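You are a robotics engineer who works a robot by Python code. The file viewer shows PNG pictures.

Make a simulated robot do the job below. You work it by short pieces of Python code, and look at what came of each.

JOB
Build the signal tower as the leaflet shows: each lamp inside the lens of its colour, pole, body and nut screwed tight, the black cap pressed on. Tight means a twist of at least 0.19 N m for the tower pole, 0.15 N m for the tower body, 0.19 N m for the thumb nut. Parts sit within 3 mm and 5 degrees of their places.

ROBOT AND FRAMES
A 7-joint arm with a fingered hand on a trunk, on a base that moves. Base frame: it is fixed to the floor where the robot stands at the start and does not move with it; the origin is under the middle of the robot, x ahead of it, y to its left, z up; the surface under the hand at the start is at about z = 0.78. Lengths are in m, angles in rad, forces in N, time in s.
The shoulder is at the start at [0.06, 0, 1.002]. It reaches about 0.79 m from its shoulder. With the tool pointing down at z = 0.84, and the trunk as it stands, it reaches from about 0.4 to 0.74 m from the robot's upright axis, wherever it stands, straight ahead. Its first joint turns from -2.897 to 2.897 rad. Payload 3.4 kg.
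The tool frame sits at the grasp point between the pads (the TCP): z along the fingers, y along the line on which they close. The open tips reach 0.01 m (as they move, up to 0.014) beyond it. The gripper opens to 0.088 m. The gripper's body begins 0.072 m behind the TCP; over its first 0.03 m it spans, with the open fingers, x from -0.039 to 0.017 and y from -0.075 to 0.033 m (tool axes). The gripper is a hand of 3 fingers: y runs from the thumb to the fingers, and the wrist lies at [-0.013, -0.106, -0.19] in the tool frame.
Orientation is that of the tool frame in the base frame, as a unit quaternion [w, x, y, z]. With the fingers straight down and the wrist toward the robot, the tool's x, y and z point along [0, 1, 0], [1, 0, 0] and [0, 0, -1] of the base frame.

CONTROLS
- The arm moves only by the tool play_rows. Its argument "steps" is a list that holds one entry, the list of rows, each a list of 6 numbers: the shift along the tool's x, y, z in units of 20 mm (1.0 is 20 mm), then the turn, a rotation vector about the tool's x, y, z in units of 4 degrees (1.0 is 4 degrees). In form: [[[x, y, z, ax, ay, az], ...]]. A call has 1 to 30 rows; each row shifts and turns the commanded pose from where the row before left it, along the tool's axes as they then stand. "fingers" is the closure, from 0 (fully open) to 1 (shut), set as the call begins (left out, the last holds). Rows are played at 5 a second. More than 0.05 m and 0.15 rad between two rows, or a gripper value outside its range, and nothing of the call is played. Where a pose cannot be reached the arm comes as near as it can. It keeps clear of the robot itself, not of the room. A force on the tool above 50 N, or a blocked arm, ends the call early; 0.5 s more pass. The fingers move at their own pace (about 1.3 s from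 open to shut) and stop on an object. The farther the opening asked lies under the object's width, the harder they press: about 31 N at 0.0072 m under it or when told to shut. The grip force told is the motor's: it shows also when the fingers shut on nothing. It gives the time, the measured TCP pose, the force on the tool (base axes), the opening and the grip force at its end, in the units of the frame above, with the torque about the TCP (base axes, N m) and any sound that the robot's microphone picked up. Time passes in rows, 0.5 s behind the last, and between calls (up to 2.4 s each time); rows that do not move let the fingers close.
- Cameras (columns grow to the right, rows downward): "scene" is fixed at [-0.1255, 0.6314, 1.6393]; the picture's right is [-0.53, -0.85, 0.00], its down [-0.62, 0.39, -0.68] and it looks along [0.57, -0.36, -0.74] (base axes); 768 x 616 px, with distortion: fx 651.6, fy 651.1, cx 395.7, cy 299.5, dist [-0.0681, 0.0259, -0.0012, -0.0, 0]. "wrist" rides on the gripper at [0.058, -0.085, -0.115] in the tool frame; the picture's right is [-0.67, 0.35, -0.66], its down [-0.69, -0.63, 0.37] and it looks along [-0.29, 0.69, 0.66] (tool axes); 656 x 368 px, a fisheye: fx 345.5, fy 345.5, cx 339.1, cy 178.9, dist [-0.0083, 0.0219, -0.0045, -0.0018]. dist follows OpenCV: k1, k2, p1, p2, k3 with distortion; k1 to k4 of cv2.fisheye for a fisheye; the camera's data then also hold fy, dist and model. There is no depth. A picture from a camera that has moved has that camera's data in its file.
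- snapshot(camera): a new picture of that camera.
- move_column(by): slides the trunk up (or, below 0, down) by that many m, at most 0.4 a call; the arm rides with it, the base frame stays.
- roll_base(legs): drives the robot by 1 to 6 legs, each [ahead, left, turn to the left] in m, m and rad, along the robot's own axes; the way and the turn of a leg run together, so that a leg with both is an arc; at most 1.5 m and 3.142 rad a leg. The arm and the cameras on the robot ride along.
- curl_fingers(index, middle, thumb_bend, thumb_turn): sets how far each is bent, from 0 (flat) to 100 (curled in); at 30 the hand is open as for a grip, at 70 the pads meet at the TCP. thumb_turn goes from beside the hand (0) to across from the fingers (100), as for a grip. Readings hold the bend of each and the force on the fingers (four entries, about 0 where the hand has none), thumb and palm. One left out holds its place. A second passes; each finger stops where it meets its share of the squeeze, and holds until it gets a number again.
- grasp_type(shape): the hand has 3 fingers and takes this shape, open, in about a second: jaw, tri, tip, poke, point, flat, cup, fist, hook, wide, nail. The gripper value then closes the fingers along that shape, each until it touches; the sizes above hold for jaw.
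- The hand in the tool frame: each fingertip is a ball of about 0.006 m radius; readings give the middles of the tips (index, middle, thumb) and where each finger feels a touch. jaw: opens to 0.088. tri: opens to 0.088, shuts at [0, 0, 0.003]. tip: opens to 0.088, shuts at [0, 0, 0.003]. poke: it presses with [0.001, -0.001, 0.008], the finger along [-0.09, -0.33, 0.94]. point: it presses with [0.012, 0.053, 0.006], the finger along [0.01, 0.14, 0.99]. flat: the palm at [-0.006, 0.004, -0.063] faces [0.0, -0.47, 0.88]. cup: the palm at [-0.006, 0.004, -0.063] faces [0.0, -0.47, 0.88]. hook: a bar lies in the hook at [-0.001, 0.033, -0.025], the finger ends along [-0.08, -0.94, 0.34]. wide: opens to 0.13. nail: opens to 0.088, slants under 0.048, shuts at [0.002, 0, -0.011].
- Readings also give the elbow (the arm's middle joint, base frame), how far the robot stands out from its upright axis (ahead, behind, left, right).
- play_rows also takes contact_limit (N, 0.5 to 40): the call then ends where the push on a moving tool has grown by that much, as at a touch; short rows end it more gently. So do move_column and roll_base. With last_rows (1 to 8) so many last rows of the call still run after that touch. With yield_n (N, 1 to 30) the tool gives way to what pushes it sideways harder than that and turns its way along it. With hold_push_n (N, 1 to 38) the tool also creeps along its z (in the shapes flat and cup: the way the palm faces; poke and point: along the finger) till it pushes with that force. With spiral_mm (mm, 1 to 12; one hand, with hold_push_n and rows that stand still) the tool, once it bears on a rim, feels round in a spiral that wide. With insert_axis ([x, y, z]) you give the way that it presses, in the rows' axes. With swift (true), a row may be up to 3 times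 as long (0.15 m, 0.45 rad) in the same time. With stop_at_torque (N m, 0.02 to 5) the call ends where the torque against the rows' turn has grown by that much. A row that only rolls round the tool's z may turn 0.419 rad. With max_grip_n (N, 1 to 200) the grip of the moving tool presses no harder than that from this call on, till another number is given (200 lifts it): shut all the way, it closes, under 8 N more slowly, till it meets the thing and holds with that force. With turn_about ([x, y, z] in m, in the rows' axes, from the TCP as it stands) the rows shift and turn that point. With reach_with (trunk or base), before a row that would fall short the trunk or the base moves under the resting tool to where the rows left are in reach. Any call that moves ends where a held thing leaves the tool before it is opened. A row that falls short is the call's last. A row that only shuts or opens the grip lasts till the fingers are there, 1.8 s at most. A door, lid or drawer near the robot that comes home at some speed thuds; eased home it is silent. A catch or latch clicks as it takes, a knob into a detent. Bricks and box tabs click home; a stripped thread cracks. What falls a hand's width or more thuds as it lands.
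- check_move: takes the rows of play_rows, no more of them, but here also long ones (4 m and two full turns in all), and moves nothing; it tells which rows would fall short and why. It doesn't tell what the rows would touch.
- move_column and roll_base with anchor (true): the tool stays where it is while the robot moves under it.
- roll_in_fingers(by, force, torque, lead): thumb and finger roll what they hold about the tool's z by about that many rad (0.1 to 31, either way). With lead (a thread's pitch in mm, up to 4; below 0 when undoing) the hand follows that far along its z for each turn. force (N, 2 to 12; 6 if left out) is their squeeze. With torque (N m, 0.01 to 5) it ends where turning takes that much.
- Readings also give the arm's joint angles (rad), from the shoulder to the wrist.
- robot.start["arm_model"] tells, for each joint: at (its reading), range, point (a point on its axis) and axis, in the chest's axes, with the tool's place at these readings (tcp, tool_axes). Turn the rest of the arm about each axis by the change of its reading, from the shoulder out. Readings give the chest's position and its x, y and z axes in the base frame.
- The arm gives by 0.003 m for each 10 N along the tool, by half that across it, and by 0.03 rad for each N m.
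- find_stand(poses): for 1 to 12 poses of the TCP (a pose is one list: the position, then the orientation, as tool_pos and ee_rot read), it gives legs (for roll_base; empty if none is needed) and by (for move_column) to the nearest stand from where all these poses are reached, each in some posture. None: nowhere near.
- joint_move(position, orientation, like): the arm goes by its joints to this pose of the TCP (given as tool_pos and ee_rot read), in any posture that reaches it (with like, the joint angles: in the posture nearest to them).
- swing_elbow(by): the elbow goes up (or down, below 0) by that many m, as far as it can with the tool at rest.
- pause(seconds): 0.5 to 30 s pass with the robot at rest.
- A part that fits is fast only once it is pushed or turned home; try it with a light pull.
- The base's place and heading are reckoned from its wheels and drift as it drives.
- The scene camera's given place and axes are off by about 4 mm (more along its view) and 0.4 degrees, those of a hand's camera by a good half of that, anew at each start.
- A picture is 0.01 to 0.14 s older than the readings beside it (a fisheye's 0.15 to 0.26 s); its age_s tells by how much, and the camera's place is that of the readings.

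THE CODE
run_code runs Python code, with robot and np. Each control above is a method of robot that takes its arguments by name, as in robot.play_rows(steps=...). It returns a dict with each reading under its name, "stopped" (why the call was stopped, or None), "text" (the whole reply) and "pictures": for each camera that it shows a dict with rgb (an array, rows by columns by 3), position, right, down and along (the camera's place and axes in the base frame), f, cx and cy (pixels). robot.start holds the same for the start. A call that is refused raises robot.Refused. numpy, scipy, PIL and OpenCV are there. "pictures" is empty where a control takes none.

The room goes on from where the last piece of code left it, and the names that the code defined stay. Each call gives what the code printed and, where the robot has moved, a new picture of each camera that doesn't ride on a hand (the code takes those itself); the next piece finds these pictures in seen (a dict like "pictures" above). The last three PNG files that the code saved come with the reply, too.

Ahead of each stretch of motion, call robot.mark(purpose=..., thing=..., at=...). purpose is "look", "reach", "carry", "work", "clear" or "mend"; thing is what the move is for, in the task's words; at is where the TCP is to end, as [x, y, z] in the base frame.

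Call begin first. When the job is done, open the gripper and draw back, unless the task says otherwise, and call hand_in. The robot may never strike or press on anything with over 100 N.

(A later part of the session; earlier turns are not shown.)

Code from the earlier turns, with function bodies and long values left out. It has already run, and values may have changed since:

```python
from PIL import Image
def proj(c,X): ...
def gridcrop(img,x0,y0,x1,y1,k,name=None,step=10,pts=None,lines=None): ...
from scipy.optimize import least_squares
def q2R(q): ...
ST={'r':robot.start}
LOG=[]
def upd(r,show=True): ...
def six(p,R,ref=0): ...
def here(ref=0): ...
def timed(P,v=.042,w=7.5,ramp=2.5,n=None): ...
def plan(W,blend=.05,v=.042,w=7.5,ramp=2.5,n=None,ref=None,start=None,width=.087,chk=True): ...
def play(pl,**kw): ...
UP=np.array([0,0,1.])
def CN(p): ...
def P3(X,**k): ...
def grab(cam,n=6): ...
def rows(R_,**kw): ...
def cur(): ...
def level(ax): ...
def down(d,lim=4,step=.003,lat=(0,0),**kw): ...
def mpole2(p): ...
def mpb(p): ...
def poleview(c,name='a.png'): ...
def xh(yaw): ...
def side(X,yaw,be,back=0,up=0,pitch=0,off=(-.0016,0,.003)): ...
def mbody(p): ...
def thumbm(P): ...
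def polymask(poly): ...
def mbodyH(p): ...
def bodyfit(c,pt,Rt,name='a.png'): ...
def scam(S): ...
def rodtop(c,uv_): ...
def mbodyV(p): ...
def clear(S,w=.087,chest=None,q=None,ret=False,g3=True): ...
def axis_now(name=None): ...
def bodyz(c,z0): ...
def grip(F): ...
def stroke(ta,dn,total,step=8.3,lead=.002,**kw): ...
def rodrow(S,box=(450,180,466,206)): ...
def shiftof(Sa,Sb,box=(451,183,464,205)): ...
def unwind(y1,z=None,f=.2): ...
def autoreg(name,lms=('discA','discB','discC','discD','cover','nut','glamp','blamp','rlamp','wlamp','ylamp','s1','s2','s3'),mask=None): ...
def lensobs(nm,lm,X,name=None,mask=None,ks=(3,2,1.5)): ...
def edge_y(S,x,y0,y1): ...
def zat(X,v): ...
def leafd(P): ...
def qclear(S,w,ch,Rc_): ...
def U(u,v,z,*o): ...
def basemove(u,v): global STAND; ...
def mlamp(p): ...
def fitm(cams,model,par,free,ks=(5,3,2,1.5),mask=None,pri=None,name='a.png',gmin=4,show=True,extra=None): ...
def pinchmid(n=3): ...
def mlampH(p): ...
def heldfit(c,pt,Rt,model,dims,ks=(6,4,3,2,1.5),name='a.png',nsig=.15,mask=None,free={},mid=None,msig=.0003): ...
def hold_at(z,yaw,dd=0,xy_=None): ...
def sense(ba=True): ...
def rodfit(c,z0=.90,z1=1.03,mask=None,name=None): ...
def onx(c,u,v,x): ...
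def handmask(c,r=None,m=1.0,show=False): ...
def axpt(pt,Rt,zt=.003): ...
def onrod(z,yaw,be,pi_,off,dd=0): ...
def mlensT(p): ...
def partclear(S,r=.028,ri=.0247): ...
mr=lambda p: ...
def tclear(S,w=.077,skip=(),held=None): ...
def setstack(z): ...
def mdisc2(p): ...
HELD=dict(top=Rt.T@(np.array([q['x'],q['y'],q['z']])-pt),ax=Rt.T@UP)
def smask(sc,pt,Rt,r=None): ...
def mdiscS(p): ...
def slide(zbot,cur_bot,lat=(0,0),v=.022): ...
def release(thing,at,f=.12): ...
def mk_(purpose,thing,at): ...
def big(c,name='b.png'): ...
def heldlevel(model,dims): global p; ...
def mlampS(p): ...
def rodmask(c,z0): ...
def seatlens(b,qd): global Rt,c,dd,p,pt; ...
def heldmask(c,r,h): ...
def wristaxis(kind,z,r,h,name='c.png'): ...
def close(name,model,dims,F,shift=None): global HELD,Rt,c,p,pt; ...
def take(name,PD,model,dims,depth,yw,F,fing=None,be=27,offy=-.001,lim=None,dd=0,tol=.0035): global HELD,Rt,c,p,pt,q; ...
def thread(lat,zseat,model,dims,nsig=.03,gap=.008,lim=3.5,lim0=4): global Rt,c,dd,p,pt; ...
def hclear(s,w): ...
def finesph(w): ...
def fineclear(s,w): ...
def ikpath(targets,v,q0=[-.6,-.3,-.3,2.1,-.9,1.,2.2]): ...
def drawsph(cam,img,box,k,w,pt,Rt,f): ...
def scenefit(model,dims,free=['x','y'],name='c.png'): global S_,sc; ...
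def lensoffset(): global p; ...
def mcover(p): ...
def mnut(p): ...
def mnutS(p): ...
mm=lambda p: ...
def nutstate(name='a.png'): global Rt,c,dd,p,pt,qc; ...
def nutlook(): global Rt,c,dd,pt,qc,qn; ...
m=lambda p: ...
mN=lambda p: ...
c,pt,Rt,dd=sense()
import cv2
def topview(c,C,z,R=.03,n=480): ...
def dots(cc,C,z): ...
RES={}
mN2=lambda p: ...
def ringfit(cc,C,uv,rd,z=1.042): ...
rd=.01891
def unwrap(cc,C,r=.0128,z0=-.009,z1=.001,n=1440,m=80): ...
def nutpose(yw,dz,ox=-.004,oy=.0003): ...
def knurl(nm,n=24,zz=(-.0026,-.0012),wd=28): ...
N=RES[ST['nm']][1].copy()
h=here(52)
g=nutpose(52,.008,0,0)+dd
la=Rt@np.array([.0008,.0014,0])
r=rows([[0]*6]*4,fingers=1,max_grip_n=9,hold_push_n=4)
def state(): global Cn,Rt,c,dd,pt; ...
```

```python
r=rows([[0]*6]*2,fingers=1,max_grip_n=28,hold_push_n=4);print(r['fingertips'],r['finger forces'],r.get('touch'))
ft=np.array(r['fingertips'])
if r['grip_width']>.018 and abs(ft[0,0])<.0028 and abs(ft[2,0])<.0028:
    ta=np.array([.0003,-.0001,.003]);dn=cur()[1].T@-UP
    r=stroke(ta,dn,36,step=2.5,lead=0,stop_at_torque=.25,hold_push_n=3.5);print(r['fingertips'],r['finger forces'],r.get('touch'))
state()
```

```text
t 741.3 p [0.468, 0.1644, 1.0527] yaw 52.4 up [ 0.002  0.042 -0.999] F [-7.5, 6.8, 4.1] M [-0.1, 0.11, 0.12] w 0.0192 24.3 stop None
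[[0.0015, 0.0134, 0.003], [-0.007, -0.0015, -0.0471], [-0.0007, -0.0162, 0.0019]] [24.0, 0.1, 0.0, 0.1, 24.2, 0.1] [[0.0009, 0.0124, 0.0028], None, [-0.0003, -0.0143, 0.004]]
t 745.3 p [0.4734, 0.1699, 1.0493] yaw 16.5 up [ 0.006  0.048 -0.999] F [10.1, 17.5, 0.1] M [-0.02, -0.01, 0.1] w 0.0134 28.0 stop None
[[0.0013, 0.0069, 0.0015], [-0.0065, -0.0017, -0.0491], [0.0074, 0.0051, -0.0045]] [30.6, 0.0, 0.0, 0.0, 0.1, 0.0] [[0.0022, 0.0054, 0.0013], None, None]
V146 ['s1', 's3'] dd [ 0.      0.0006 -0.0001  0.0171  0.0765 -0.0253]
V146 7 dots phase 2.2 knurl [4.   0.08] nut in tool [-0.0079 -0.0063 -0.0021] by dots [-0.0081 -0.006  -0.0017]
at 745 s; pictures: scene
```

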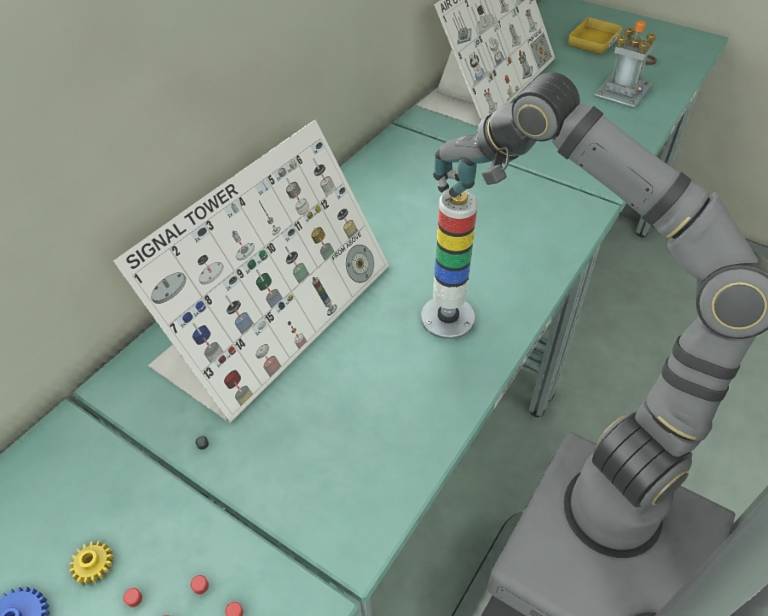

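```python
mk_('mend','thumb nut',[.473,.168,1.068])
r=rows([[.005/.02,.0012/.02,0,0,0,0],[.006/.02,.0015/.02,-.002/.02,0,0,0],[.002/.02,0,-.007/.02,0,0,0],[-.002/.02,0,-.008/.02,0,0,0],[-.002/.02,0,-.003/.02,0,0,0]],max_grip_n=4);print(r['fingertips'],r['finger forces'],r.get('touch'))
state();Image.fromarray(gridcrop(c['rgb'],240,190,380,330,6,None,step=20)).save('a.png')
for r_ in LOG:
    if r_['time_s']>590:
        s=six(np.array(r_['tool_pos']),q2R(r_['ee_rot']),0)
        print(r_['time_s'],s.round(4)[:4],r_['grip_force'],r_['contact_force'],r_['moment'],r_.get('strokes'),r_.get('fingers rolled'),r_['fingertips'][0],r_['fingertips'][2],r_['finger forces'][0],r_['finger forces'][4])
```

```text
t 746.1 p [0.474, 0.1698, 1.0509] yaw 16.7 up [ 0.007  0.05  -0.999] F [5.9, 9.4, 0.4] M [0.0, 0.01, 0.02] w 0.0102 14.1 stop stopped in row 2: the held thing left the tool; the commanded pose is now the measured one
[[0.0012, 0.0069, 0.002], [-0.0065, -0.0017, -0.0491], [0.0066, 0.0043, -0.0038]] [0.0, 0.1, 0.0, 0.0, 0.0, 0.0] None
V147 ['s1', 's3'] dd [ 0.0004  0.0002  0.0001  0.0128  0.0091 -0.0638]
V147 7 dots phase 2.5 knurl [3.91 0.08] nut in tool [-0.0093 -0.006  -0.0005] by dots [-0.0092 -0.0061 -0.0006]
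590.3 [  0.4723   0.1592   1.0368 -14.8672] 0.0 [0.2, 0.6, 0.4] [0.0, 0.01, 0.02] None None [-0.0002, 0.0449, 0.0025] [0.0004, -0.046, 0.0021] 0.1 0.0
595.5 [ 0.3164  0.547   0.8194 55.0868] 0.0 [-0.3, 1.3, 0.0] [-0.01, 0.0, 0.01] None None [-0.0002, 0.0449, 0.0025] [0.0004, -0.046, 0.0021] 0.0 0.1
597.5 [ 0.32    0.5486  0.7917 54.9772] 0.0 [-0.1, 0.0, -0.5] [0.01, 0.0, -0.02] None None [-0.0004, 0.0276, 0.0028] [-0.0006, -0.0295, 0.003] 0.0 0.1
599.4 [ 0.32    0.5488  0.7915 54.9772] 8.2 [0.5, 0.3, 0.3] [0.0, 0.0, 0.01] None None [-0.0002, 0.0172, 0.0018] [0.0005, -0.0162, 0.0024] 7.3 7.3
600.8 [ 0.3192  0.547   0.8157 54.9775] 8.2 [-0.5, 0.0, -0.4] [0.0, 0.02, 0.0] None None [0.0009, 0.0174, 0.0029] [0.0005, -0.0162, 0.0024] 7.3 7.3
605.7 [ 0.472   0.1587  1.0769 57.7317] 7.9 [0.1, 0.4, 0.1] [-0.01, 0.02, 0.03] None None [0.0009, 0.0174, 0.0029] [0.0, -0.0163, 0.0021] 7.2 7.2
608.2 [ 0.4702  0.1614  1.0568 57.7317] 8.0 [0.1, -0.8, -1.1] [-0.01, 0.01, -0.04] None None [0.0009, 0.0174, 0.0029] [0.0, -0.0163, 0.0021] 7.3 7.0
609.6 [ 0.4706  0.1593  1.0557 57.7319] 8.3 [1.2, -0.2, 1.9] [0.01, -0.02, -0.04] None None [0.0005, 0.0168, 0.0027] [0.0, -0.0163, 0.0021] 7.8 7.0
613.0 [  0.4696   0.161    1.0541 -46.9292] 7.7 [0.0, -0.5, 2.7] [0.0, 0.01, 0.03] None None [0.0013, 0.0176, 0.0025] [0.0011, -0.0163, 0.0021] 7.6 7.4
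652.9 [  0.47     0.1618   1.0522 -46.9292] 0.0 [0.0, -0.1, 2.5] [0.05, 0.1, 0.02] 20 12.636 [0.0083, 0.0203, 0.0033] [-0.0078, -0.0175, 0.0032] 0.0 2.5
654.0 [  0.4703   0.1616   1.0519 -46.929 ] 0.0 [0.7, 0.5, 2.1] [0.04, 0.02, 0.02] None None [-0.0004, 0.0208, 0.0037] [-0.0004, -0.0222, 0.0036] 0.1 1.3
654.4 [  0.4704   0.1615   1.0526 -46.929 ] 0.1 [-0.2, -0.2, 0.1] [-0.02, 0.0, 0.0] None None [-0.0002, 0.0209, 0.0031] [-0.0004, -0.0222, 0.0036] 0.0 0.0
671.3 [  0.4721   0.1614   1.0531 -46.929 ] 0.2 [-0.2, 0.4, 0.3] [0.01, 0.0, -0.03] 7 4.904 [-0.0006, 0.0218, 0.0029] [0.0011, -0.0217, 0.0028] 0.1 0.1
673.2 [  0.47     0.1617   1.0525 -20.1099] 0.1 [-0.3, -0.6, -0.2] [0.0, 0.0, -0.01] None None [0.0004, 0.0208, 0.0033] [0.0006, -0.0217, 0.0033] 0.1 0.1
674.7 [  0.471    0.1607   1.0518 -20.2038] 21.7 [-1.0, -1.2, 0.0] [-0.02, -0.03, -0.06] None None [0.0025, 0.0173, 0.0034] [0.0011, -0.0153, 0.002] 19.3 19.6
680.6 [  0.4759   0.1571   1.0497 -52.0802] 22.6 [10.8, -5.4, -1.2] [0.0, -0.02, 0.08] None None [0.0006, 0.011, 0.0029] [0.008, 0.0086, -0.0063] 21.3 0.0
692.6 [  0.4727   0.1591   1.0514 -51.9346] 0.0 [-0.1, -0.3, 0.1] [-0.01, 0.0, -0.03] None None [0.0039, 0.0254, 0.0025] [0.0043, 0.0141, -0.0095] 0.0 0.1
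694.8 [ 0.4701  0.159   1.0688 -5.1903] 0.2 [-0.1, 0.5, -0.1] [-0.01, 0.01, 0.0] None None [0.0056, 0.0263, 0.0027] [0.0043, 0.0141, -0.0095] 0.0 0.0
695.7 [ 0.4702  0.1591  1.0688 -5.1904] 0.1 [0.1, 0.1, -0.1] [-0.04, 0.01, -0.02] None None [0.0052, 0.0492, 0.0019] [-0.0004, -0.0431, 0.0032] 0.1 0.0
701.6 [ 0.4695  0.1614  1.0598 -5.1904] 0.0 [0.5, 0.7, -0.2] [-0.05, -0.01, 0.06] None None [0.0048, 0.0209, 0.0031] [0.0001, -0.0227, 0.0022] 0.0 0.0
704.3 [ 0.4696  0.162   1.0515 -5.1905] 0.1 [0.7, 0.3, 2.8] [0.04, 0.08, -0.01] None None [0.0053, 0.0201, 0.0025] [0.0, -0.0199, 0.0026] 0.0 2.2
705.9 [ 0.47    0.1622  1.0512 -4.9441] 24.7 [0.3, 0.8, 6.1] [0.05, -0.05, 0.07] None None [0.0039, 0.0159, 0.0034] [-0.001, -0.0151, 0.0022] 20.3 24.2
708.6 [  0.4694   0.1626   1.0514 -16.7412] 24.8 [1.7, 2.0, 5.5] [0.04, -0.15, 0.12] None None [0.0039, 0.0159, 0.0034] [-0.0025, -0.0147, 0.0017] 23.0 24.2
709.1 [  0.4704   0.1614   1.0503 -16.8332] 25.0 [1.4, 0.0, 5.8] [0.05, -0.15, 0.13] None None [0.0039, 0.0159, 0.0034] [0.0, -0.0155, 0.0018] 23.7 24.1
712.5 [  0.4709   0.1626   1.0506 -34.7179] 25.0 [1.6, 1.2, 3.3] [0.0, -0.04, 0.13] None None [0.0039, 0.0159, 0.0034] [-0.0015, -0.0148, 0.002] 21.3 24.6
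716.2 [  0.4705   0.1618   1.0516 -60.6764] 24.7 [-0.8, 0.0, 3.3] [0.02, 0.03, 0.11] None None [0.0089, 0.0141, 0.0028] [0.0002, -0.0155, 0.0022] 17.7 25.6
718.0 [  0.471    0.1613   1.0514 -60.927 ] 0.0 [-0.3, -0.2, 3.1] [-0.07, 0.02, 0.02] None None [0.0049, 0.0233, 0.0037] [-0.0006, -0.0246, 0.0022] 0.4 0.1
723.0 [ 0.4661  0.1636  1.0531 51.8255] 0.0 [-0.6, -1.1, -0.1] [0.0, 0.0, 0.02] None None [0.0049, 0.0233, 0.0037] [-0.0006, -0.0246, 0.0022] 0.0 0.0
724.1 [ 0.4684  0.1607  1.0515 51.8255] 0.1 [1.1, 0.5, 0.7] [-0.02, 0.0, 0.02] None None [0.0054, 0.0189, 0.0037] [-0.0003, -0.0188, 0.0029] 0.8 0.7
726.3 [ 0.4634  0.1659  1.0526 52.1879] 24.4 [-7.9, 8.3, 4.9] [0.06, 0.04, 0.04] None None [0.0067, 0.0028, 0.001] [0.0079, -0.0033, -0.0009] 0.0 0.1
728.5 [ 0.4655  0.1671  1.0524 52.296 ] 0.1 [0.4, 0.2, 0.3] [-0.01, 0.0, -0.02] None None [0.0056, 0.0212, 0.003] [-0.0007, -0.0238, 0.0017] 0.1 0.1
729.9 [ 0.4744  0.155   1.0662 51.5707] 0.0 [0.2, 0.2, -0.1] [-0.01, 0.0, 0.02] None None [0.0056, 0.0212, 0.003] [-0.0007, -0.0238, 0.0017] 0.1 0.0
730.8 [ 0.4744  0.155   1.0664 51.5706] 0.0 [-0.9, -0.1, 0.1] [-0.01, -0.01, 0.03] None None [0.0004, 0.0483, 0.0016] [-0.0004, -0.049, 0.0008] 0.0 0.1
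732.8 [ 0.4725  0.1575  1.0607 52.0796] 0.0 [-0.3, 0.1, 1.3] [0.04, 0.0, 0.01] None None [-0.0003, 0.0212, 0.0034] [0.0001, -0.0214, 0.0023] 0.0 0.0
735.4 [ 0.4717  0.158   1.0519 52.0795] 0.0 [-1.0, 0.7, 2.0] [-0.01, -0.04, 0.01] None None [-0.0005, 0.02, 0.0038] [0.0, -0.0208, 0.0033] 2.0 0.1
736.2 [ 0.4711  0.1582  1.0517 52.0483] 0.0 [0.5, -0.2, 1.7] [-0.02, 0.01, 0.01] None None [0.0001, 0.0205, 0.003] [-0.0001, -0.022, 0.0035] 0.0 2.3
740.2 [ 0.4714  0.1586  1.0518 51.9357] 8.7 [0.6, 0.5, 4.5] [-0.06, 0.05, -0.02] None None [-0.0002, 0.0165, 0.0033] [-0.0004, -0.0166, 0.0013] 7.8 9.8
741.3 [ 0.468   0.1644  1.0527 52.403 ] 24.3 [-7.5, 6.8, 4.1] [-0.1, 0.11, 0.12] None None [0.0015, 0.0134, 0.003] [-0.0007, -0.0162, 0.0019] 24.0 24.2
745.3 [ 0.4734  0.1699  1.0493 16.5043] 28.0 [10.1, 17.5, 0.1] [-0.02, -0.01, 0.1] None None [0.0013, 0.0069, 0.0015] [0.0074, 0.0051, -0.0045] 30.6 0.1
746.1 [ 0.474   0.1698  1.0509 16.6628] 14.1 [5.9, 9.4, 0.4] [0.0, 0.01, 0.02] None None [0.0012, 0.0069, 0.002] [0.0066, 0.0043, -0.0038] 0.0 0.0
at 746 s; pictures: scene, a.png
```

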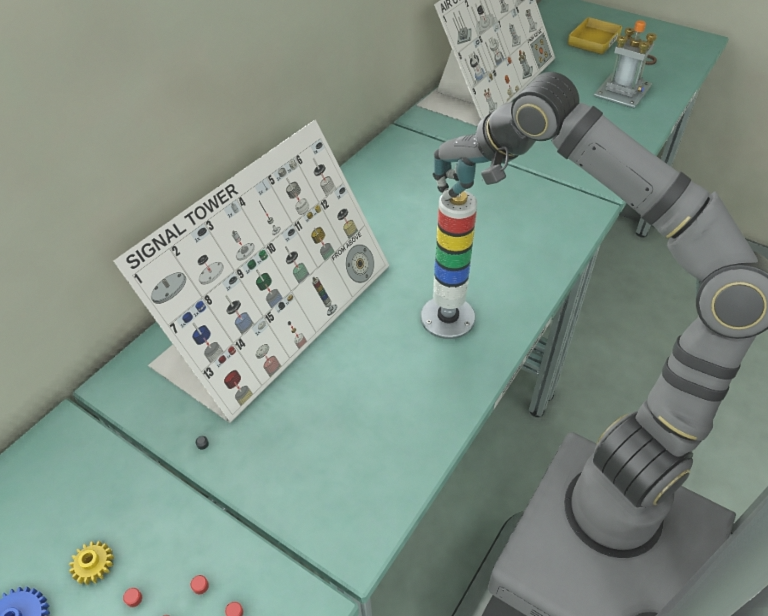

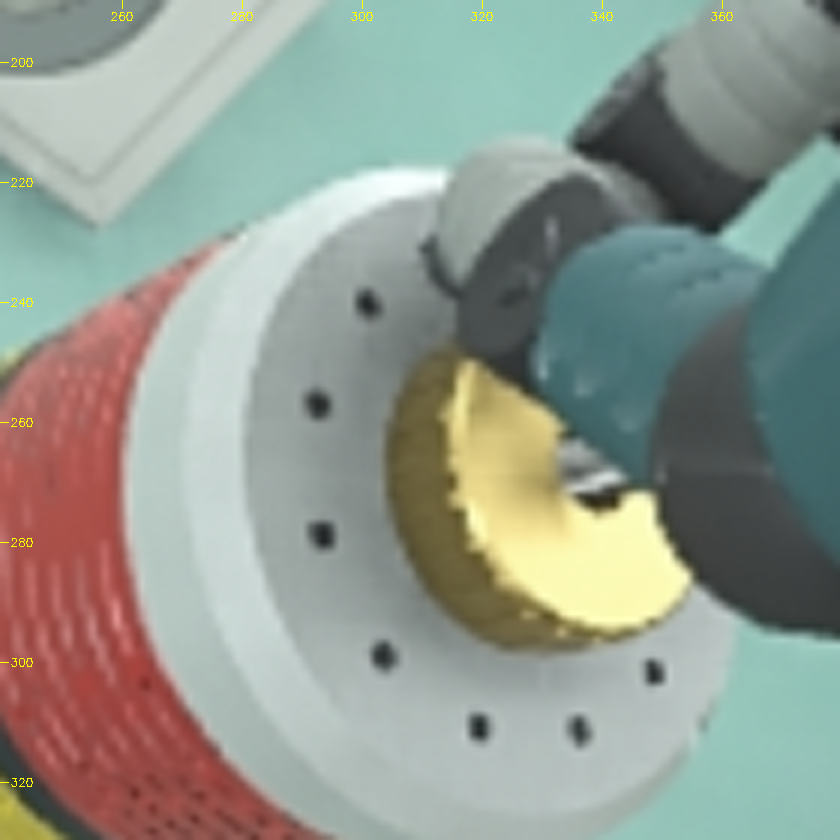

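```python
r=rows([[.004/.02,.001/.02,0,0,0,0],[.003/.02,.001/.02,-.003/.02,0,0,0],[0,0,-.007/.02,0,0,0],[-.003/.02,-.001/.02,-.007/.02,0,0,0],[-.003/.02,-.001/.02,-.003/.02,0,0,0]]);print(r['fingertips'],r['finger forces'],r.get('touch'))
state();Image.fromarray(gridcrop(c['rgb'],240,190,380,330,6,None,step=20)).save('a.png')
```

```text
t 747.4 p [0.4708, 0.1735, 1.0583] yaw 16.3 up [ 0.006  0.051 -0.999] F [-0.9, -1.3, 9.5] M [-0.01, -0.01, 0.0] w 0.0019 6.7 stop stopped in row 4: the held thing left the tool; the commanded pose is now the measured one
[[0.001, 0.0067, 0.0028], [-0.0074, -0.0037, -0.0425], [0.0027, -0.0013, 0.0012]] [0.0, 0.0, 0.0, 0.0, 15.1, 0.0] [None, None, [0.001, 0.0002, 0.0047]]
V148 ['s1', 's3'] dd [ 0.      0.0001  0.      0.0011  0.0159 -0.0122]
V148 7 dots phase 2.5 knurl [4.55 0.1 ] nut in tool [-0.0119 -0.0046  0.0069] by dots [-0.0121 -0.0043  0.0073]
at 747 s; pictures: scene, a.png
```

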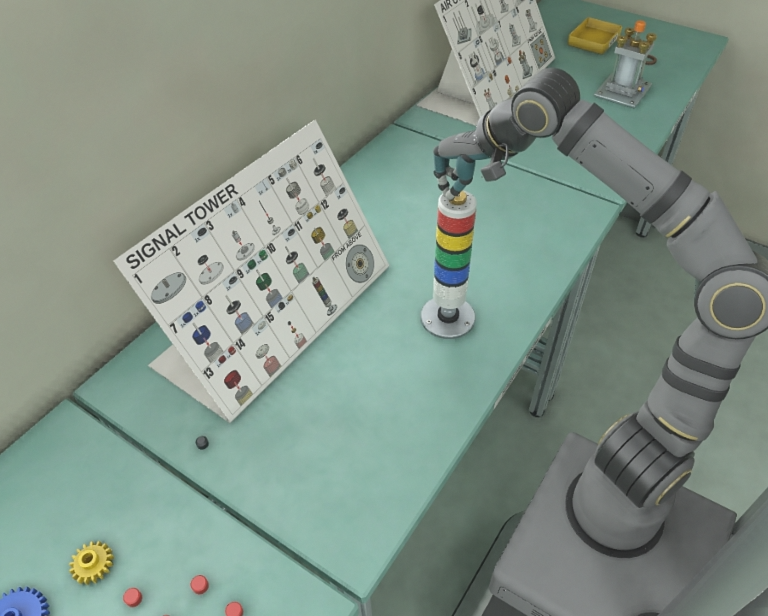

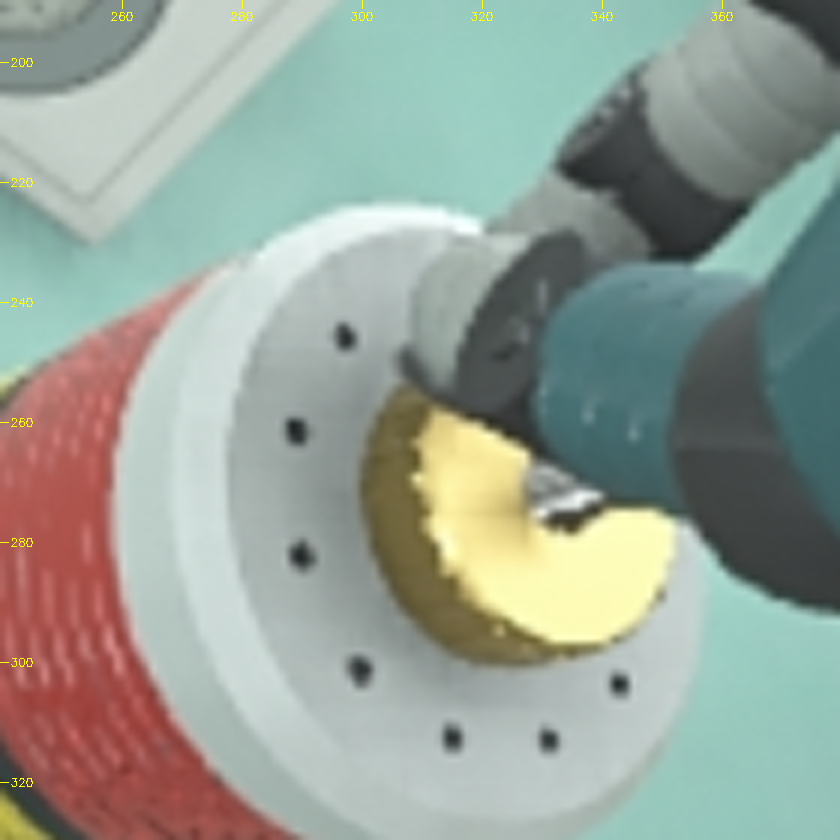

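```python
N=np.array([.4708,.1598,1.0508])
h=here(16);g=nutpose(22,.0195,-.001,.0003)+dd;g[5]-=.4
mk_('mend','thumb nut',g)
r=play(plan([h+[0,0,.009,0,0,0],g],blend=.004,v=.008,ramp=1,chk=False),fingers=.6)
r=upd(robot.grasp_type(shape='tri'));print(r['fingertips'],r['joint angles'])
state()
print([(r_['time_s'],l) for r_ in LOG for l in r_.get('text','').split('\n') if 'sound' in l or 'crack' in l or 'click' in l or 'thud' in l])
```

```text
t 748.7 p [0.471, 0.1624, 1.0668] yaw 22.2 up [-0.001  0.003 -1.   ] F [0.0, -0.6, 0.0] M [0.0, -0.02, 0.0] w 0.034 0.1 stop None
  err [ 0.0008  0.0017 -0.0035  0.1739 -0.0471  0.2532]
t 749.6 p [0.471, 0.1623, 1.0668] yaw 22.2 up [-0.001  0.003 -1.   ] F [0.7, -1.1, 0.7] M [0.03, -0.01, -0.03] w 0.0817 0.0 stop None
[[0.006, 0.0492, 0.0028], [-0.0081, 0.0462, 0.0041], [-0.0002, -0.0493, 0.0007]] [-1.321, -0.44, -1.229, 1.241, -0.435, 1.365, -0.035]
V149 ['s1', 's3'] dd [-0.0001 -0.     -0.     -0.0013  0.0005  0.0112]
V149 10 dots phase 2.5 knurl [5.41 0.06] nut in tool [-0.0008 -0.0011  0.0155] by dots [-0.0007 -0.0013  0.0153]
[]
at 750 s; pictures: scene
```

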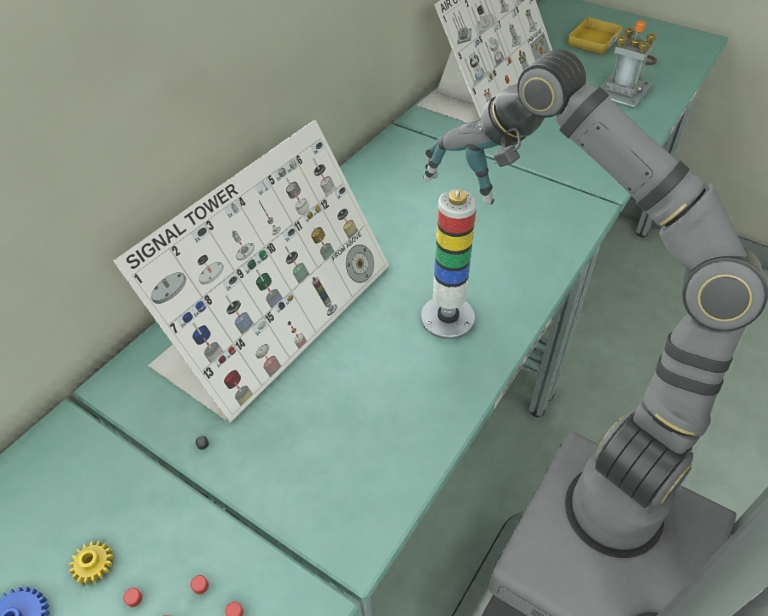

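```python
ims=[]
for nm in ['V129','V130','V132','V133','V138','V139','V143','V149']:
    cc,C=RES[nm][:2];v=C-cc['position'];e=np.r_[v[:2],0];e/=np.linalg.norm(e);s_=np.cross(e,UP)
    if nm=='V129':
        C=C-(cc['position']-C)*(.0012/-(cc['position'][2]-C[2]))
    a=np.linspace(-.015,.015,330);z=np.linspace(.024,-.026,550);A_,Z=np.meshgrid(a,z)
    P=C+A_.ravel()[:,None]*s_+Z.ravel()[:,None]*UP
    uv=np.asarray(proj(cc,P)).reshape(550,330,2).astype(np.float32);im=cv2.remap(np.ascontiguousarray(cc['rgb']),uv[...,0],uv[...,1],cv2.INTER_CUBIC)
    for zz in (0,.006,.009):im[int((.024-zz)/.05*549),::6]=[255,0,0]
    ims.append(im)
Image.fromarray(np.vstack([np.hstack(ims[:4]),np.hstack(ims[4:])])).save('a.png')
S_=grab('scene',8);Image.fromarray(gridcrop(S_['rgb'],415,180,495,345,7,None,step=20)).save('b.png')
```

```text
at 750 s; pictures: a.png, b.png
```

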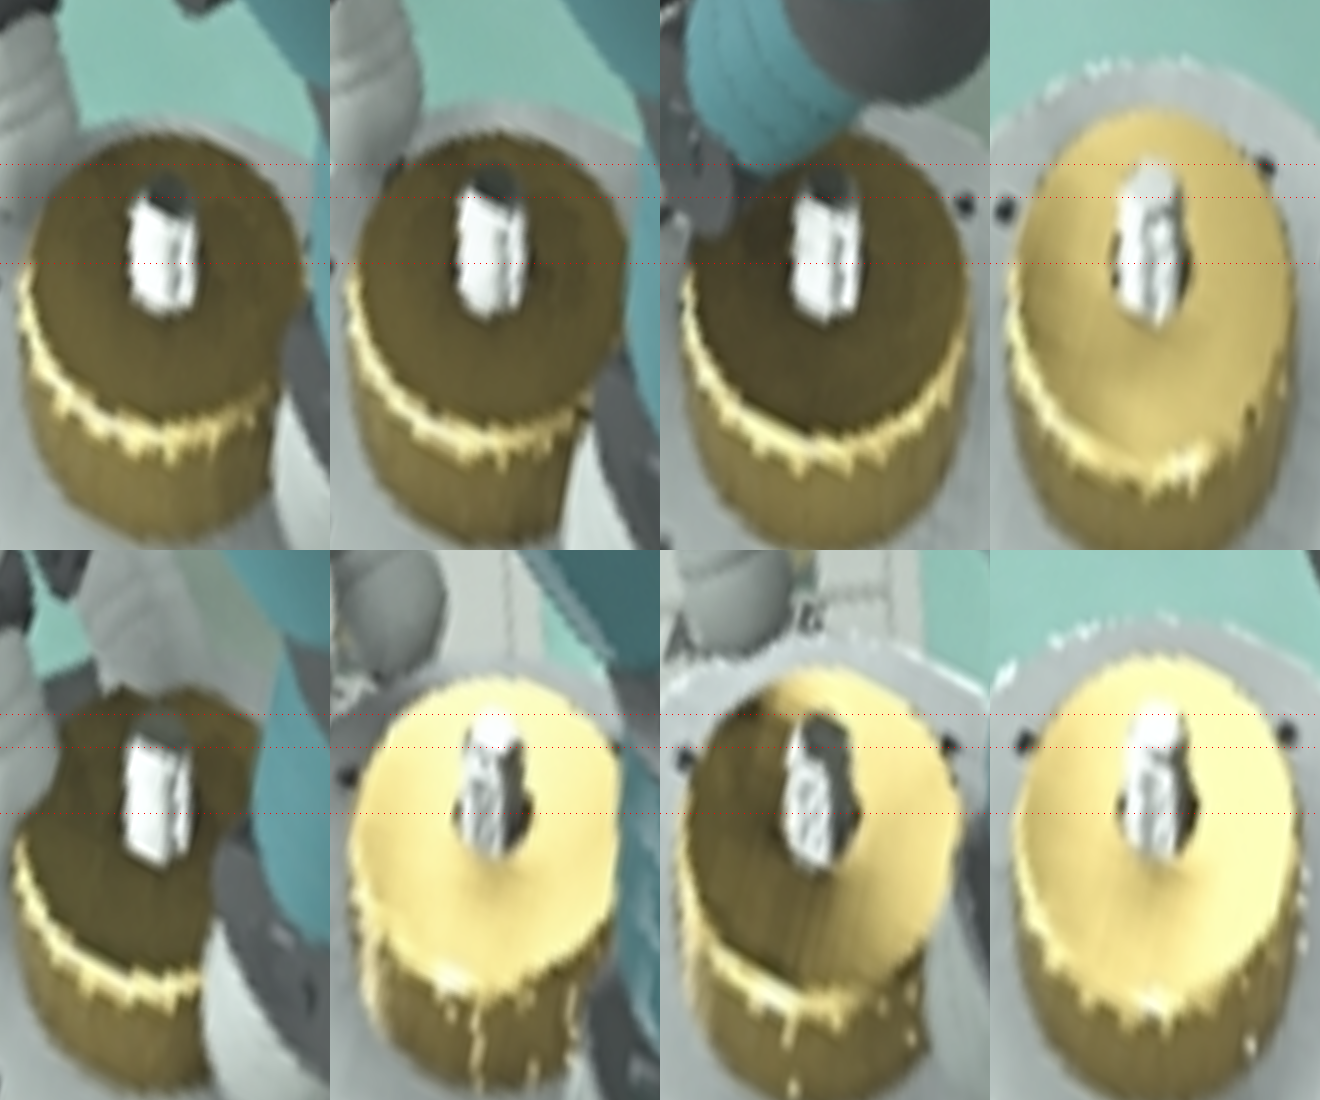

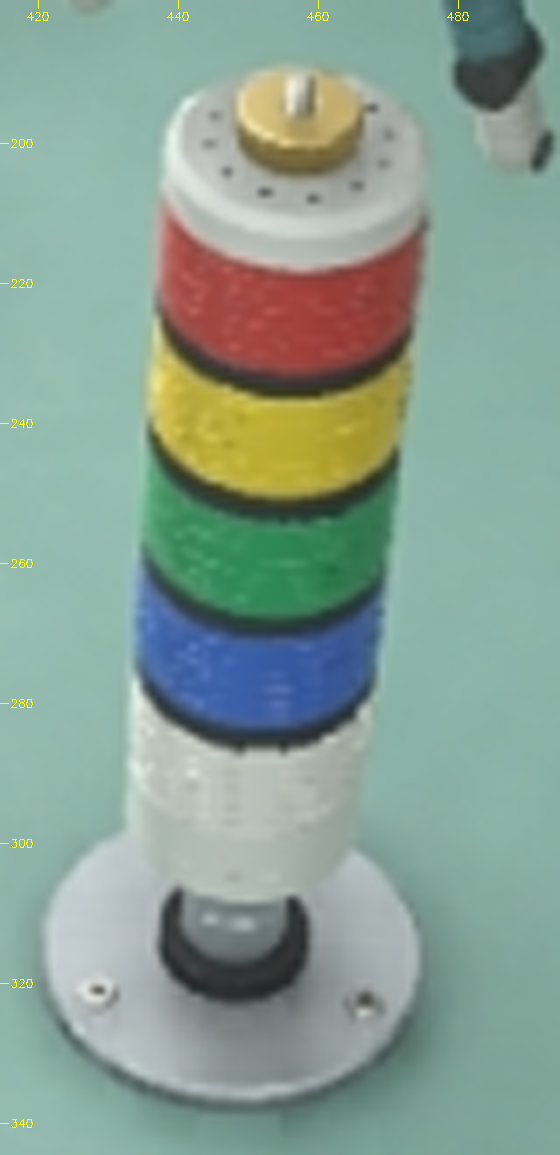

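```python
mk_('reach','thumb nut',nutpose(22,0,-.001))
o=Rt.T@(Cn-pt);e=o-[-.0008,.0003,.0085]
r=rows([list(e/.02/5)+[0,0,0]]*5,fingers=.645);print(r['fingertips'],r['finger forces']);state()
o=Rt.T@(Cn-pt);la=Rt@np.array([o[0]+.0008,o[1]-.0003,0])
ft=np.array(r['fingertips']);cl=np.linalg.norm(ft[:,:2]-o[:2],axis=1)-.0128-.006;print(cl)
if cl.min()>.0005:
    r=down(o[2]+.002,lim=4,step=.0015,lat=la[:2],fingers=.685);print(r['fingertips'],r['finger forces'],r.get('touch'));state()
```

```text
t 751.3 p [0.4702, 0.1621, 1.0611] yaw 22.2 up [-0.001  0.003 -1.   ] F [-0.2, 0.0, 0.3] M [0.01, -0.01, -0.02] w 0.03 0.0 stop None
[[0.0068, 0.0209, 0.0026], [-0.0067, 0.0216, 0.0032], [-0.0005, -0.022, 0.0027]] [0.0, 0.1, 0.1, 0.1, 0.0, 0.0]
V150 ['s1', 's3'] dd [ 0.0001  0.0002  0.      0.0069  0.0178 -0.0215]
V150 7 dots phase 2.6 knurl [3.36 0.06] nut in tool [-0.0016  0.0007  0.0095] by dots [-0.0013  0.0003  0.0089]
[0.0033 0.0032 0.0035]
t 753.9 p [0.4698, 0.1609, 1.0514] yaw 22.2 up [-0.001  0.003 -1.   ] F [0.0, -0.6, 1.2] M [-0.04, 0.03, 0.02] w 0.0279 0.1 stop stopped in row 9: the force on the tool changed by as much as was asked; the commanded pose now lies on the row's line, as far along as the tool got
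  err [-0.0005 -0.0002  0.002  -0.0241 -0.0323  0.0202]
[[0.0062, 0.0199, 0.0033], [-0.0068, 0.0201, 0.0035], [0.0, -0.0201, 0.0036]] [0.0, 0.0, 0.0, 0.0, 1.1, 0.0] [None, None, [0.0032, -0.0232, 0.01]]
V151 ['s1', 's3'] dd [ 0.     -0.0002  0.     -0.0061 -0.0224  0.0012]
V151 6 dots phase 2.4 knurl [2.66 0.07] nut in tool [-0.0012  0.0003  0.0008] by dots [-0.0008 -0.0002  0.0002]
at 754 s; pictures: scene
```

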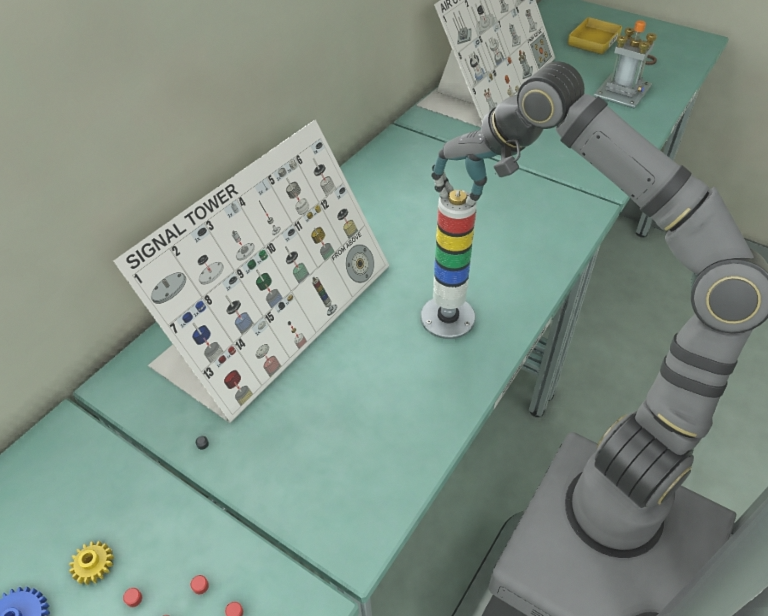

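```python
mk_('work','thumb nut',here(0))
r=rows([[-.0014/.02,0,0,0,0,0]])
def rep(r):
    R_=q2R(r['ee_rot']);print('   Ftool',(R_.T@np.array(r.get('mean force',r['contact_force']))).round(1),'Mtool',(R_.T@np.array(r['moment'])).round(2),r['fingertips'],r['finger forces'],r.get('touch'))
r=rows([[0]*6]*3,fingers=1,max_grip_n=15,hold_push_n=3);rep(r);state()
```

```text
t 754.5 p [0.4703, 0.1583, 1.0516] yaw 22.2 up [-0.001  0.003 -1.   ] F [-0.1, -0.5, 0.6] M [0.01, -0.02, 0.02] w 0.0279 0.0 stop None
t 756.5 p [0.4703, 0.1582, 1.0511] yaw 22.2 up [-0.001  0.003 -1.   ] F [0.9, 0.8, 3.9] M [0.02, 0.05, 0.02] w 0.0203 14.6 stop None
   Ftool [ 0.7  1.  -2.9] Mtool [ 0.04  0.04 -0.02] [[0.007, 0.0176, 0.0027], [-0.0075, 0.0147, 0.0038], [-0.0002, -0.0148, 0.002]] [8.6, 6.0, 0.0, 0.0, 15.5, 0.0] [[0.0061, 0.0139, 0.0044], [-0.0054, 0.0118, 0.0026], [0.0007, -0.0114, 0.0027]]
V152 ['s1', 's3'] dd [ 0.     -0.0005  0.     -0.0147 -0.0616  0.0214]
V152 5 dots phase 2.5 knurl [2.45 0.08] nut in tool [0.0003 0.0002 0.0005] by dots [ 0.0004 -0.      0.0002]
at 757 s; pictures: scene
```

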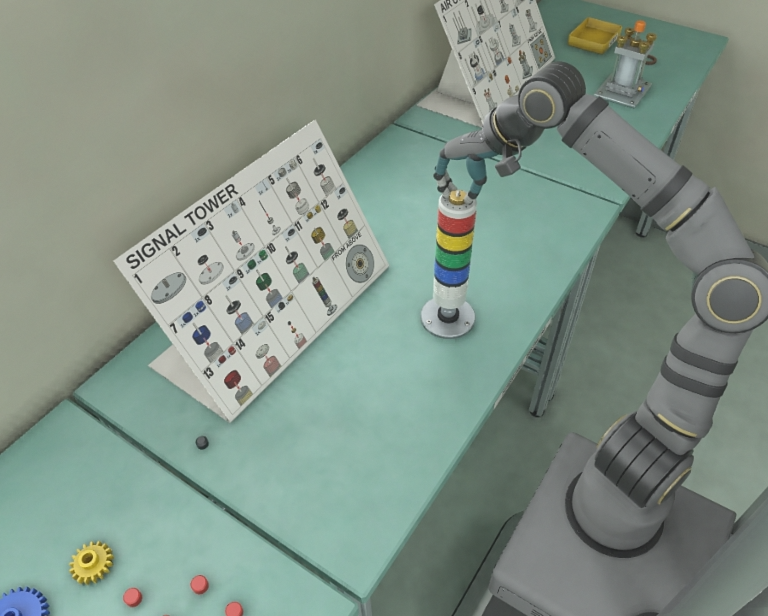

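```python
def ok(r):
    ft=np.array(r['fingertips']);return np.hypot(*r['contact_force'][:2])<4 and abs(ft[2,0])<.0045 and ft[2,1]<-.0125 and r['grip_force']>10
r=rows([[0]*6]*2,max_grip_n=22,hold_push_n=3);rep(r)
if ok(r):
    ta=np.array([.0003,.0003,.003]);dn=cur()[1].T@-UP
    r=stroke(ta,dn,25,step=2.5,lead=0,stop_at_torque=.24,hold_push_n=3);rep(r)
state()
```

```text
t 757.2 p [0.4704, 0.158, 1.0511] yaw 22.2 up [ 0.001  0.004 -1.   ] F [2.2, 0.7, 3.5] M [0.02, 0.0, -0.04] w 0.0183 22.1 stop None
   Ftool [ 0.3  0.6 -3. ] Mtool [-0.01  0.02  0.04] [[0.0085, 0.0161, 0.0032], [-0.0078, 0.0149, 0.003], [-0.0002, -0.0148, 0.002]] [12.8, 10.6, 0.0, 0.0, 21.9, 0.0] [[0.0072, 0.0135, 0.0041], [-0.005, 0.0123, 0.0051], [0.0007, -0.0125, 0.0028]]
t 761.5 p [0.4699, 0.1582, 1.0511] yaw -2.8 up [ 0.002  0.007 -1.   ] F [1.2, -0.9, 2.7] M [-0.01, 0.03, 0.19] w 0.0174 22.0 stop None
   Ftool [-0.8  1.3 -2.7] Mtool [ 0.03 -0.01 -0.19] [[0.0071, 0.0157, 0.0029], [-0.0078, 0.0149, 0.003], [-0.0015, -0.0142, 0.0017]] [15.6, 8.9, 0.1, 0.0, 25.4, 0.0] [[0.0064, 0.0141, 0.0042], [-0.0037, 0.0115, 0.0044], [-0.0006, -0.0117, 0.0032]]
V153 ['s1', 's3'] dd [ 0.0002 -0.0001  0.0001  0.0013 -0.0108 -0.0231]
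V153 5 dots phase 2.0 knurl [1.51 0.05] nut in tool [ 0.0013 -0.      0.0004] by dots [ 0.0014 -0.0003  0.0001]
at 762 s; pictures: scene
```

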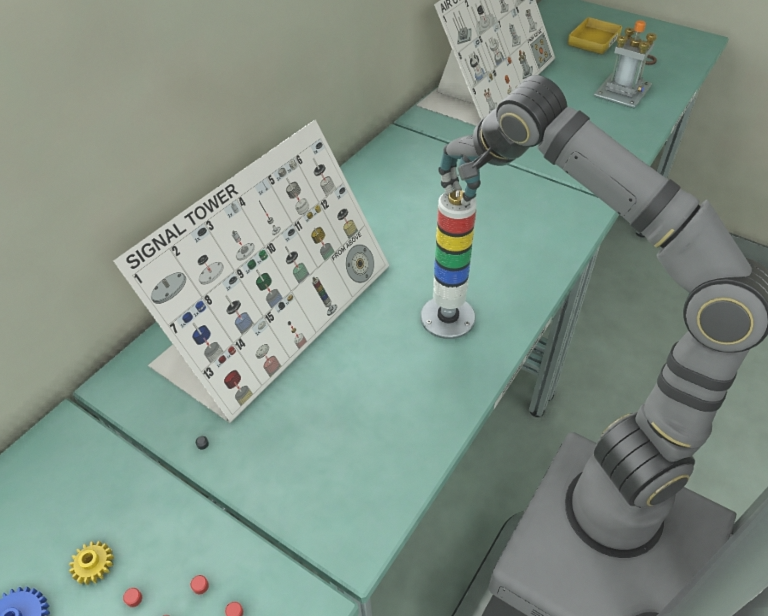

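```python
def stroke2(ta,total,step,sh=(0,0,0),**kw):
    dn=cur()[1].T@-UP;ang=timed(np.linspace([0]*6,[0,0,0,total,0,0],50),w=step,ramp=2)[:,3];d=np.diff(np.r_[0,ang])
    return rows([np.r_[np.array(sh)*a/total/.02,dn*a/4] for a in d],turn_about=[float(x) for x in ta],**kw)
r=stroke2([.0008,0,.003],15,2,sh=(.0006,0,0),stop_at_torque=.12,hold_push_n=1.5,max_grip_n=27);rep(r)
state()
```

```text
t 764.2 p [0.4682, 0.1552, 1.0495] yaw -18.1 up [ 0.001  0.006 -1.   ] F [-3.5, -8.5, 2.5] M [-0.08, -0.07, 0.13] w 0.0142 27.2 stop None
   Ftool [-9.2 -0.7 -2.5] Mtool [-0.09 -0.05 -0.13] [[0.0121, 0.0151, 0.0033], [-0.0087, 0.01, 0.0014], [0.0003, -0.014, 0.0022]] [25.9, 17.9, 0.1, 0.1, 26.6, 0.1] [[0.0113, 0.0136, 0.0043], [-0.0042, 0.0091, 0.0062], [0.0023, -0.0108, 0.0016]]
V154 ['s1', 's3'] dd [-0.0002  0.0003 -0.0002  0.0013  0.0378  0.0472]
V154 6 dots phase 2.0 knurl [13.57  0.08] nut in tool [ 0.006  -0.0007 -0.0004] by dots [ 0.0057 -0.0002  0.0003]
at 764 s; pictures: scene
```

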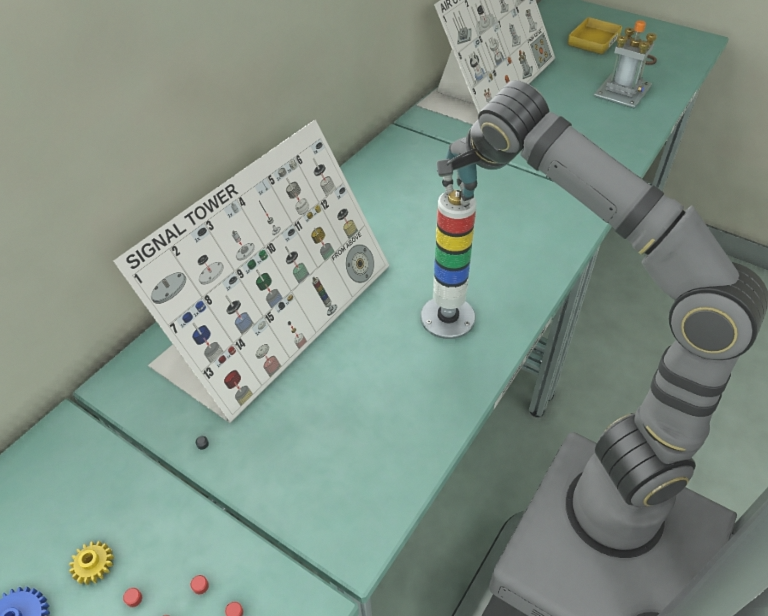

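```python
from PIL import ImageDraw
ims=[];VV=sorted(RES)[1:]
for nm in VV:
    cc,C=RES[nm][:2];U_=unwrap(cc,C,z0=-.005,z1=.001,m=36)[:,200:1000].copy()
    im=Image.fromarray(cv2.resize(U_,(1400,40)));d=ImageDraw.Draw(im)
    for a in range(60,250,15):d.line([((a-50)*7,33),((a-50)*7,40)],fill=(255,0,0))
    d.text((2,2),nm,fill=(255,0,0));ims.append(np.array(im));ims.append(np.zeros((2,1400,3),np.uint8))
Image.fromarray(np.vstack(ims)).save('a.png')
Image.fromarray(gridcrop(c['rgb'],260,190,380,310,7,None,step=20)).save('b.png')
```

```text
at 764 s; pictures: a.png, b.png
```

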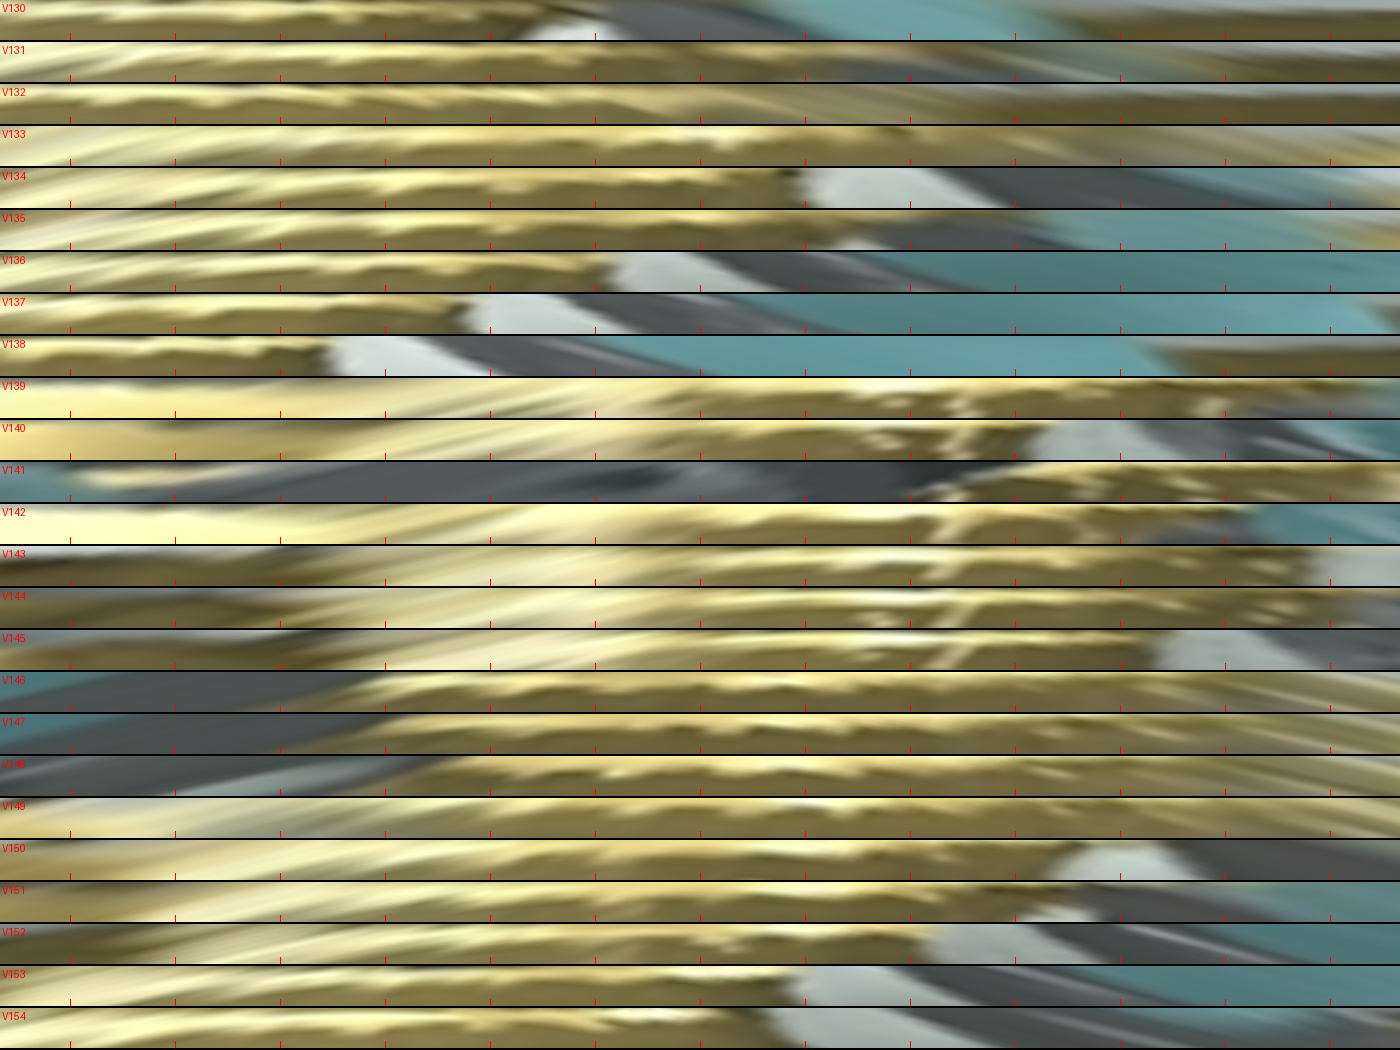

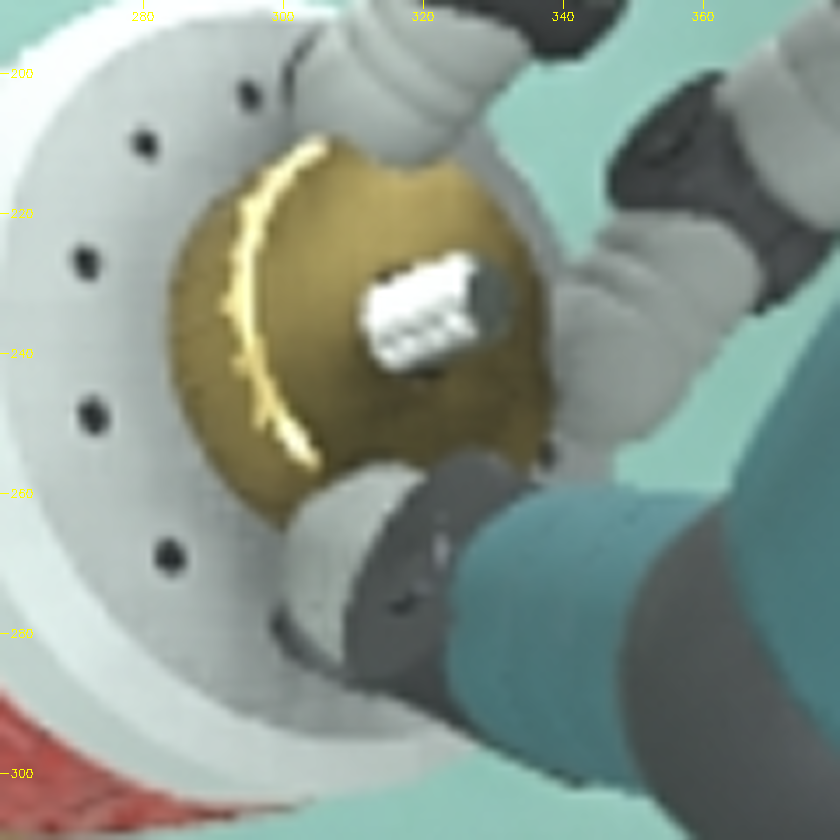

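```python
mk_('mend','thumb nut',nutpose(-18,.017,0,0))
r=rows([[0]*6]*2,fingers=.6);rep(r)
r=rows([[0,0,-.005/.02,0,0,0],[0,0,-.007/.02,0,0,0],[0,0,-.006/.02,0,0,0]])
r=upd(robot.grasp_type(shape='tip'));state()
```

```text
t 767.0 p [0.4686, 0.1546, 1.0517] yaw -18.1 up [ 0.001  0.008 -1.   ] F [0.9, 0.1, -0.8] M [0.02, -0.01, -0.01] w 0.0368 0.1 stop None
   Ftool [-1.3 -0.8 -1. ] Mtool [-0.    0.02  0.01] [[0.008, 0.0243, 0.0032], [-0.0075, 0.023, 0.003], [0.0, -0.0252, 0.0018]] [0.1, 0.0, 0.1, 0.1, 0.1, 0.1] None
t 768.0 p [0.4691, 0.1599, 1.0685] yaw -18.1 up [-0.     0.007 -1.   ] F [0.1, 0.3, 0.0] M [0.02, -0.02, 0.0] w 0.0363 0.0 stop None
t 768.9 p [0.4691, 0.1598, 1.0686] yaw -18.1 up [ 0.001  0.008 -1.   ] F [-0.9, -0.8, -1.0] M [0.01, 0.0, 0.01] w 0.077 0.1 stop None
V155 ['s1', 's3'] dd [-0.0002  0.0004 -0.0002  0.0025  0.0439  0.0423]
V155 9 dots phase 2.1 knurl [1.25 0.09] nut in tool [0.0011 0.0004 0.0177] by dots [0.0012 0.0003 0.0175]
at 772 s; pictures: scene
```

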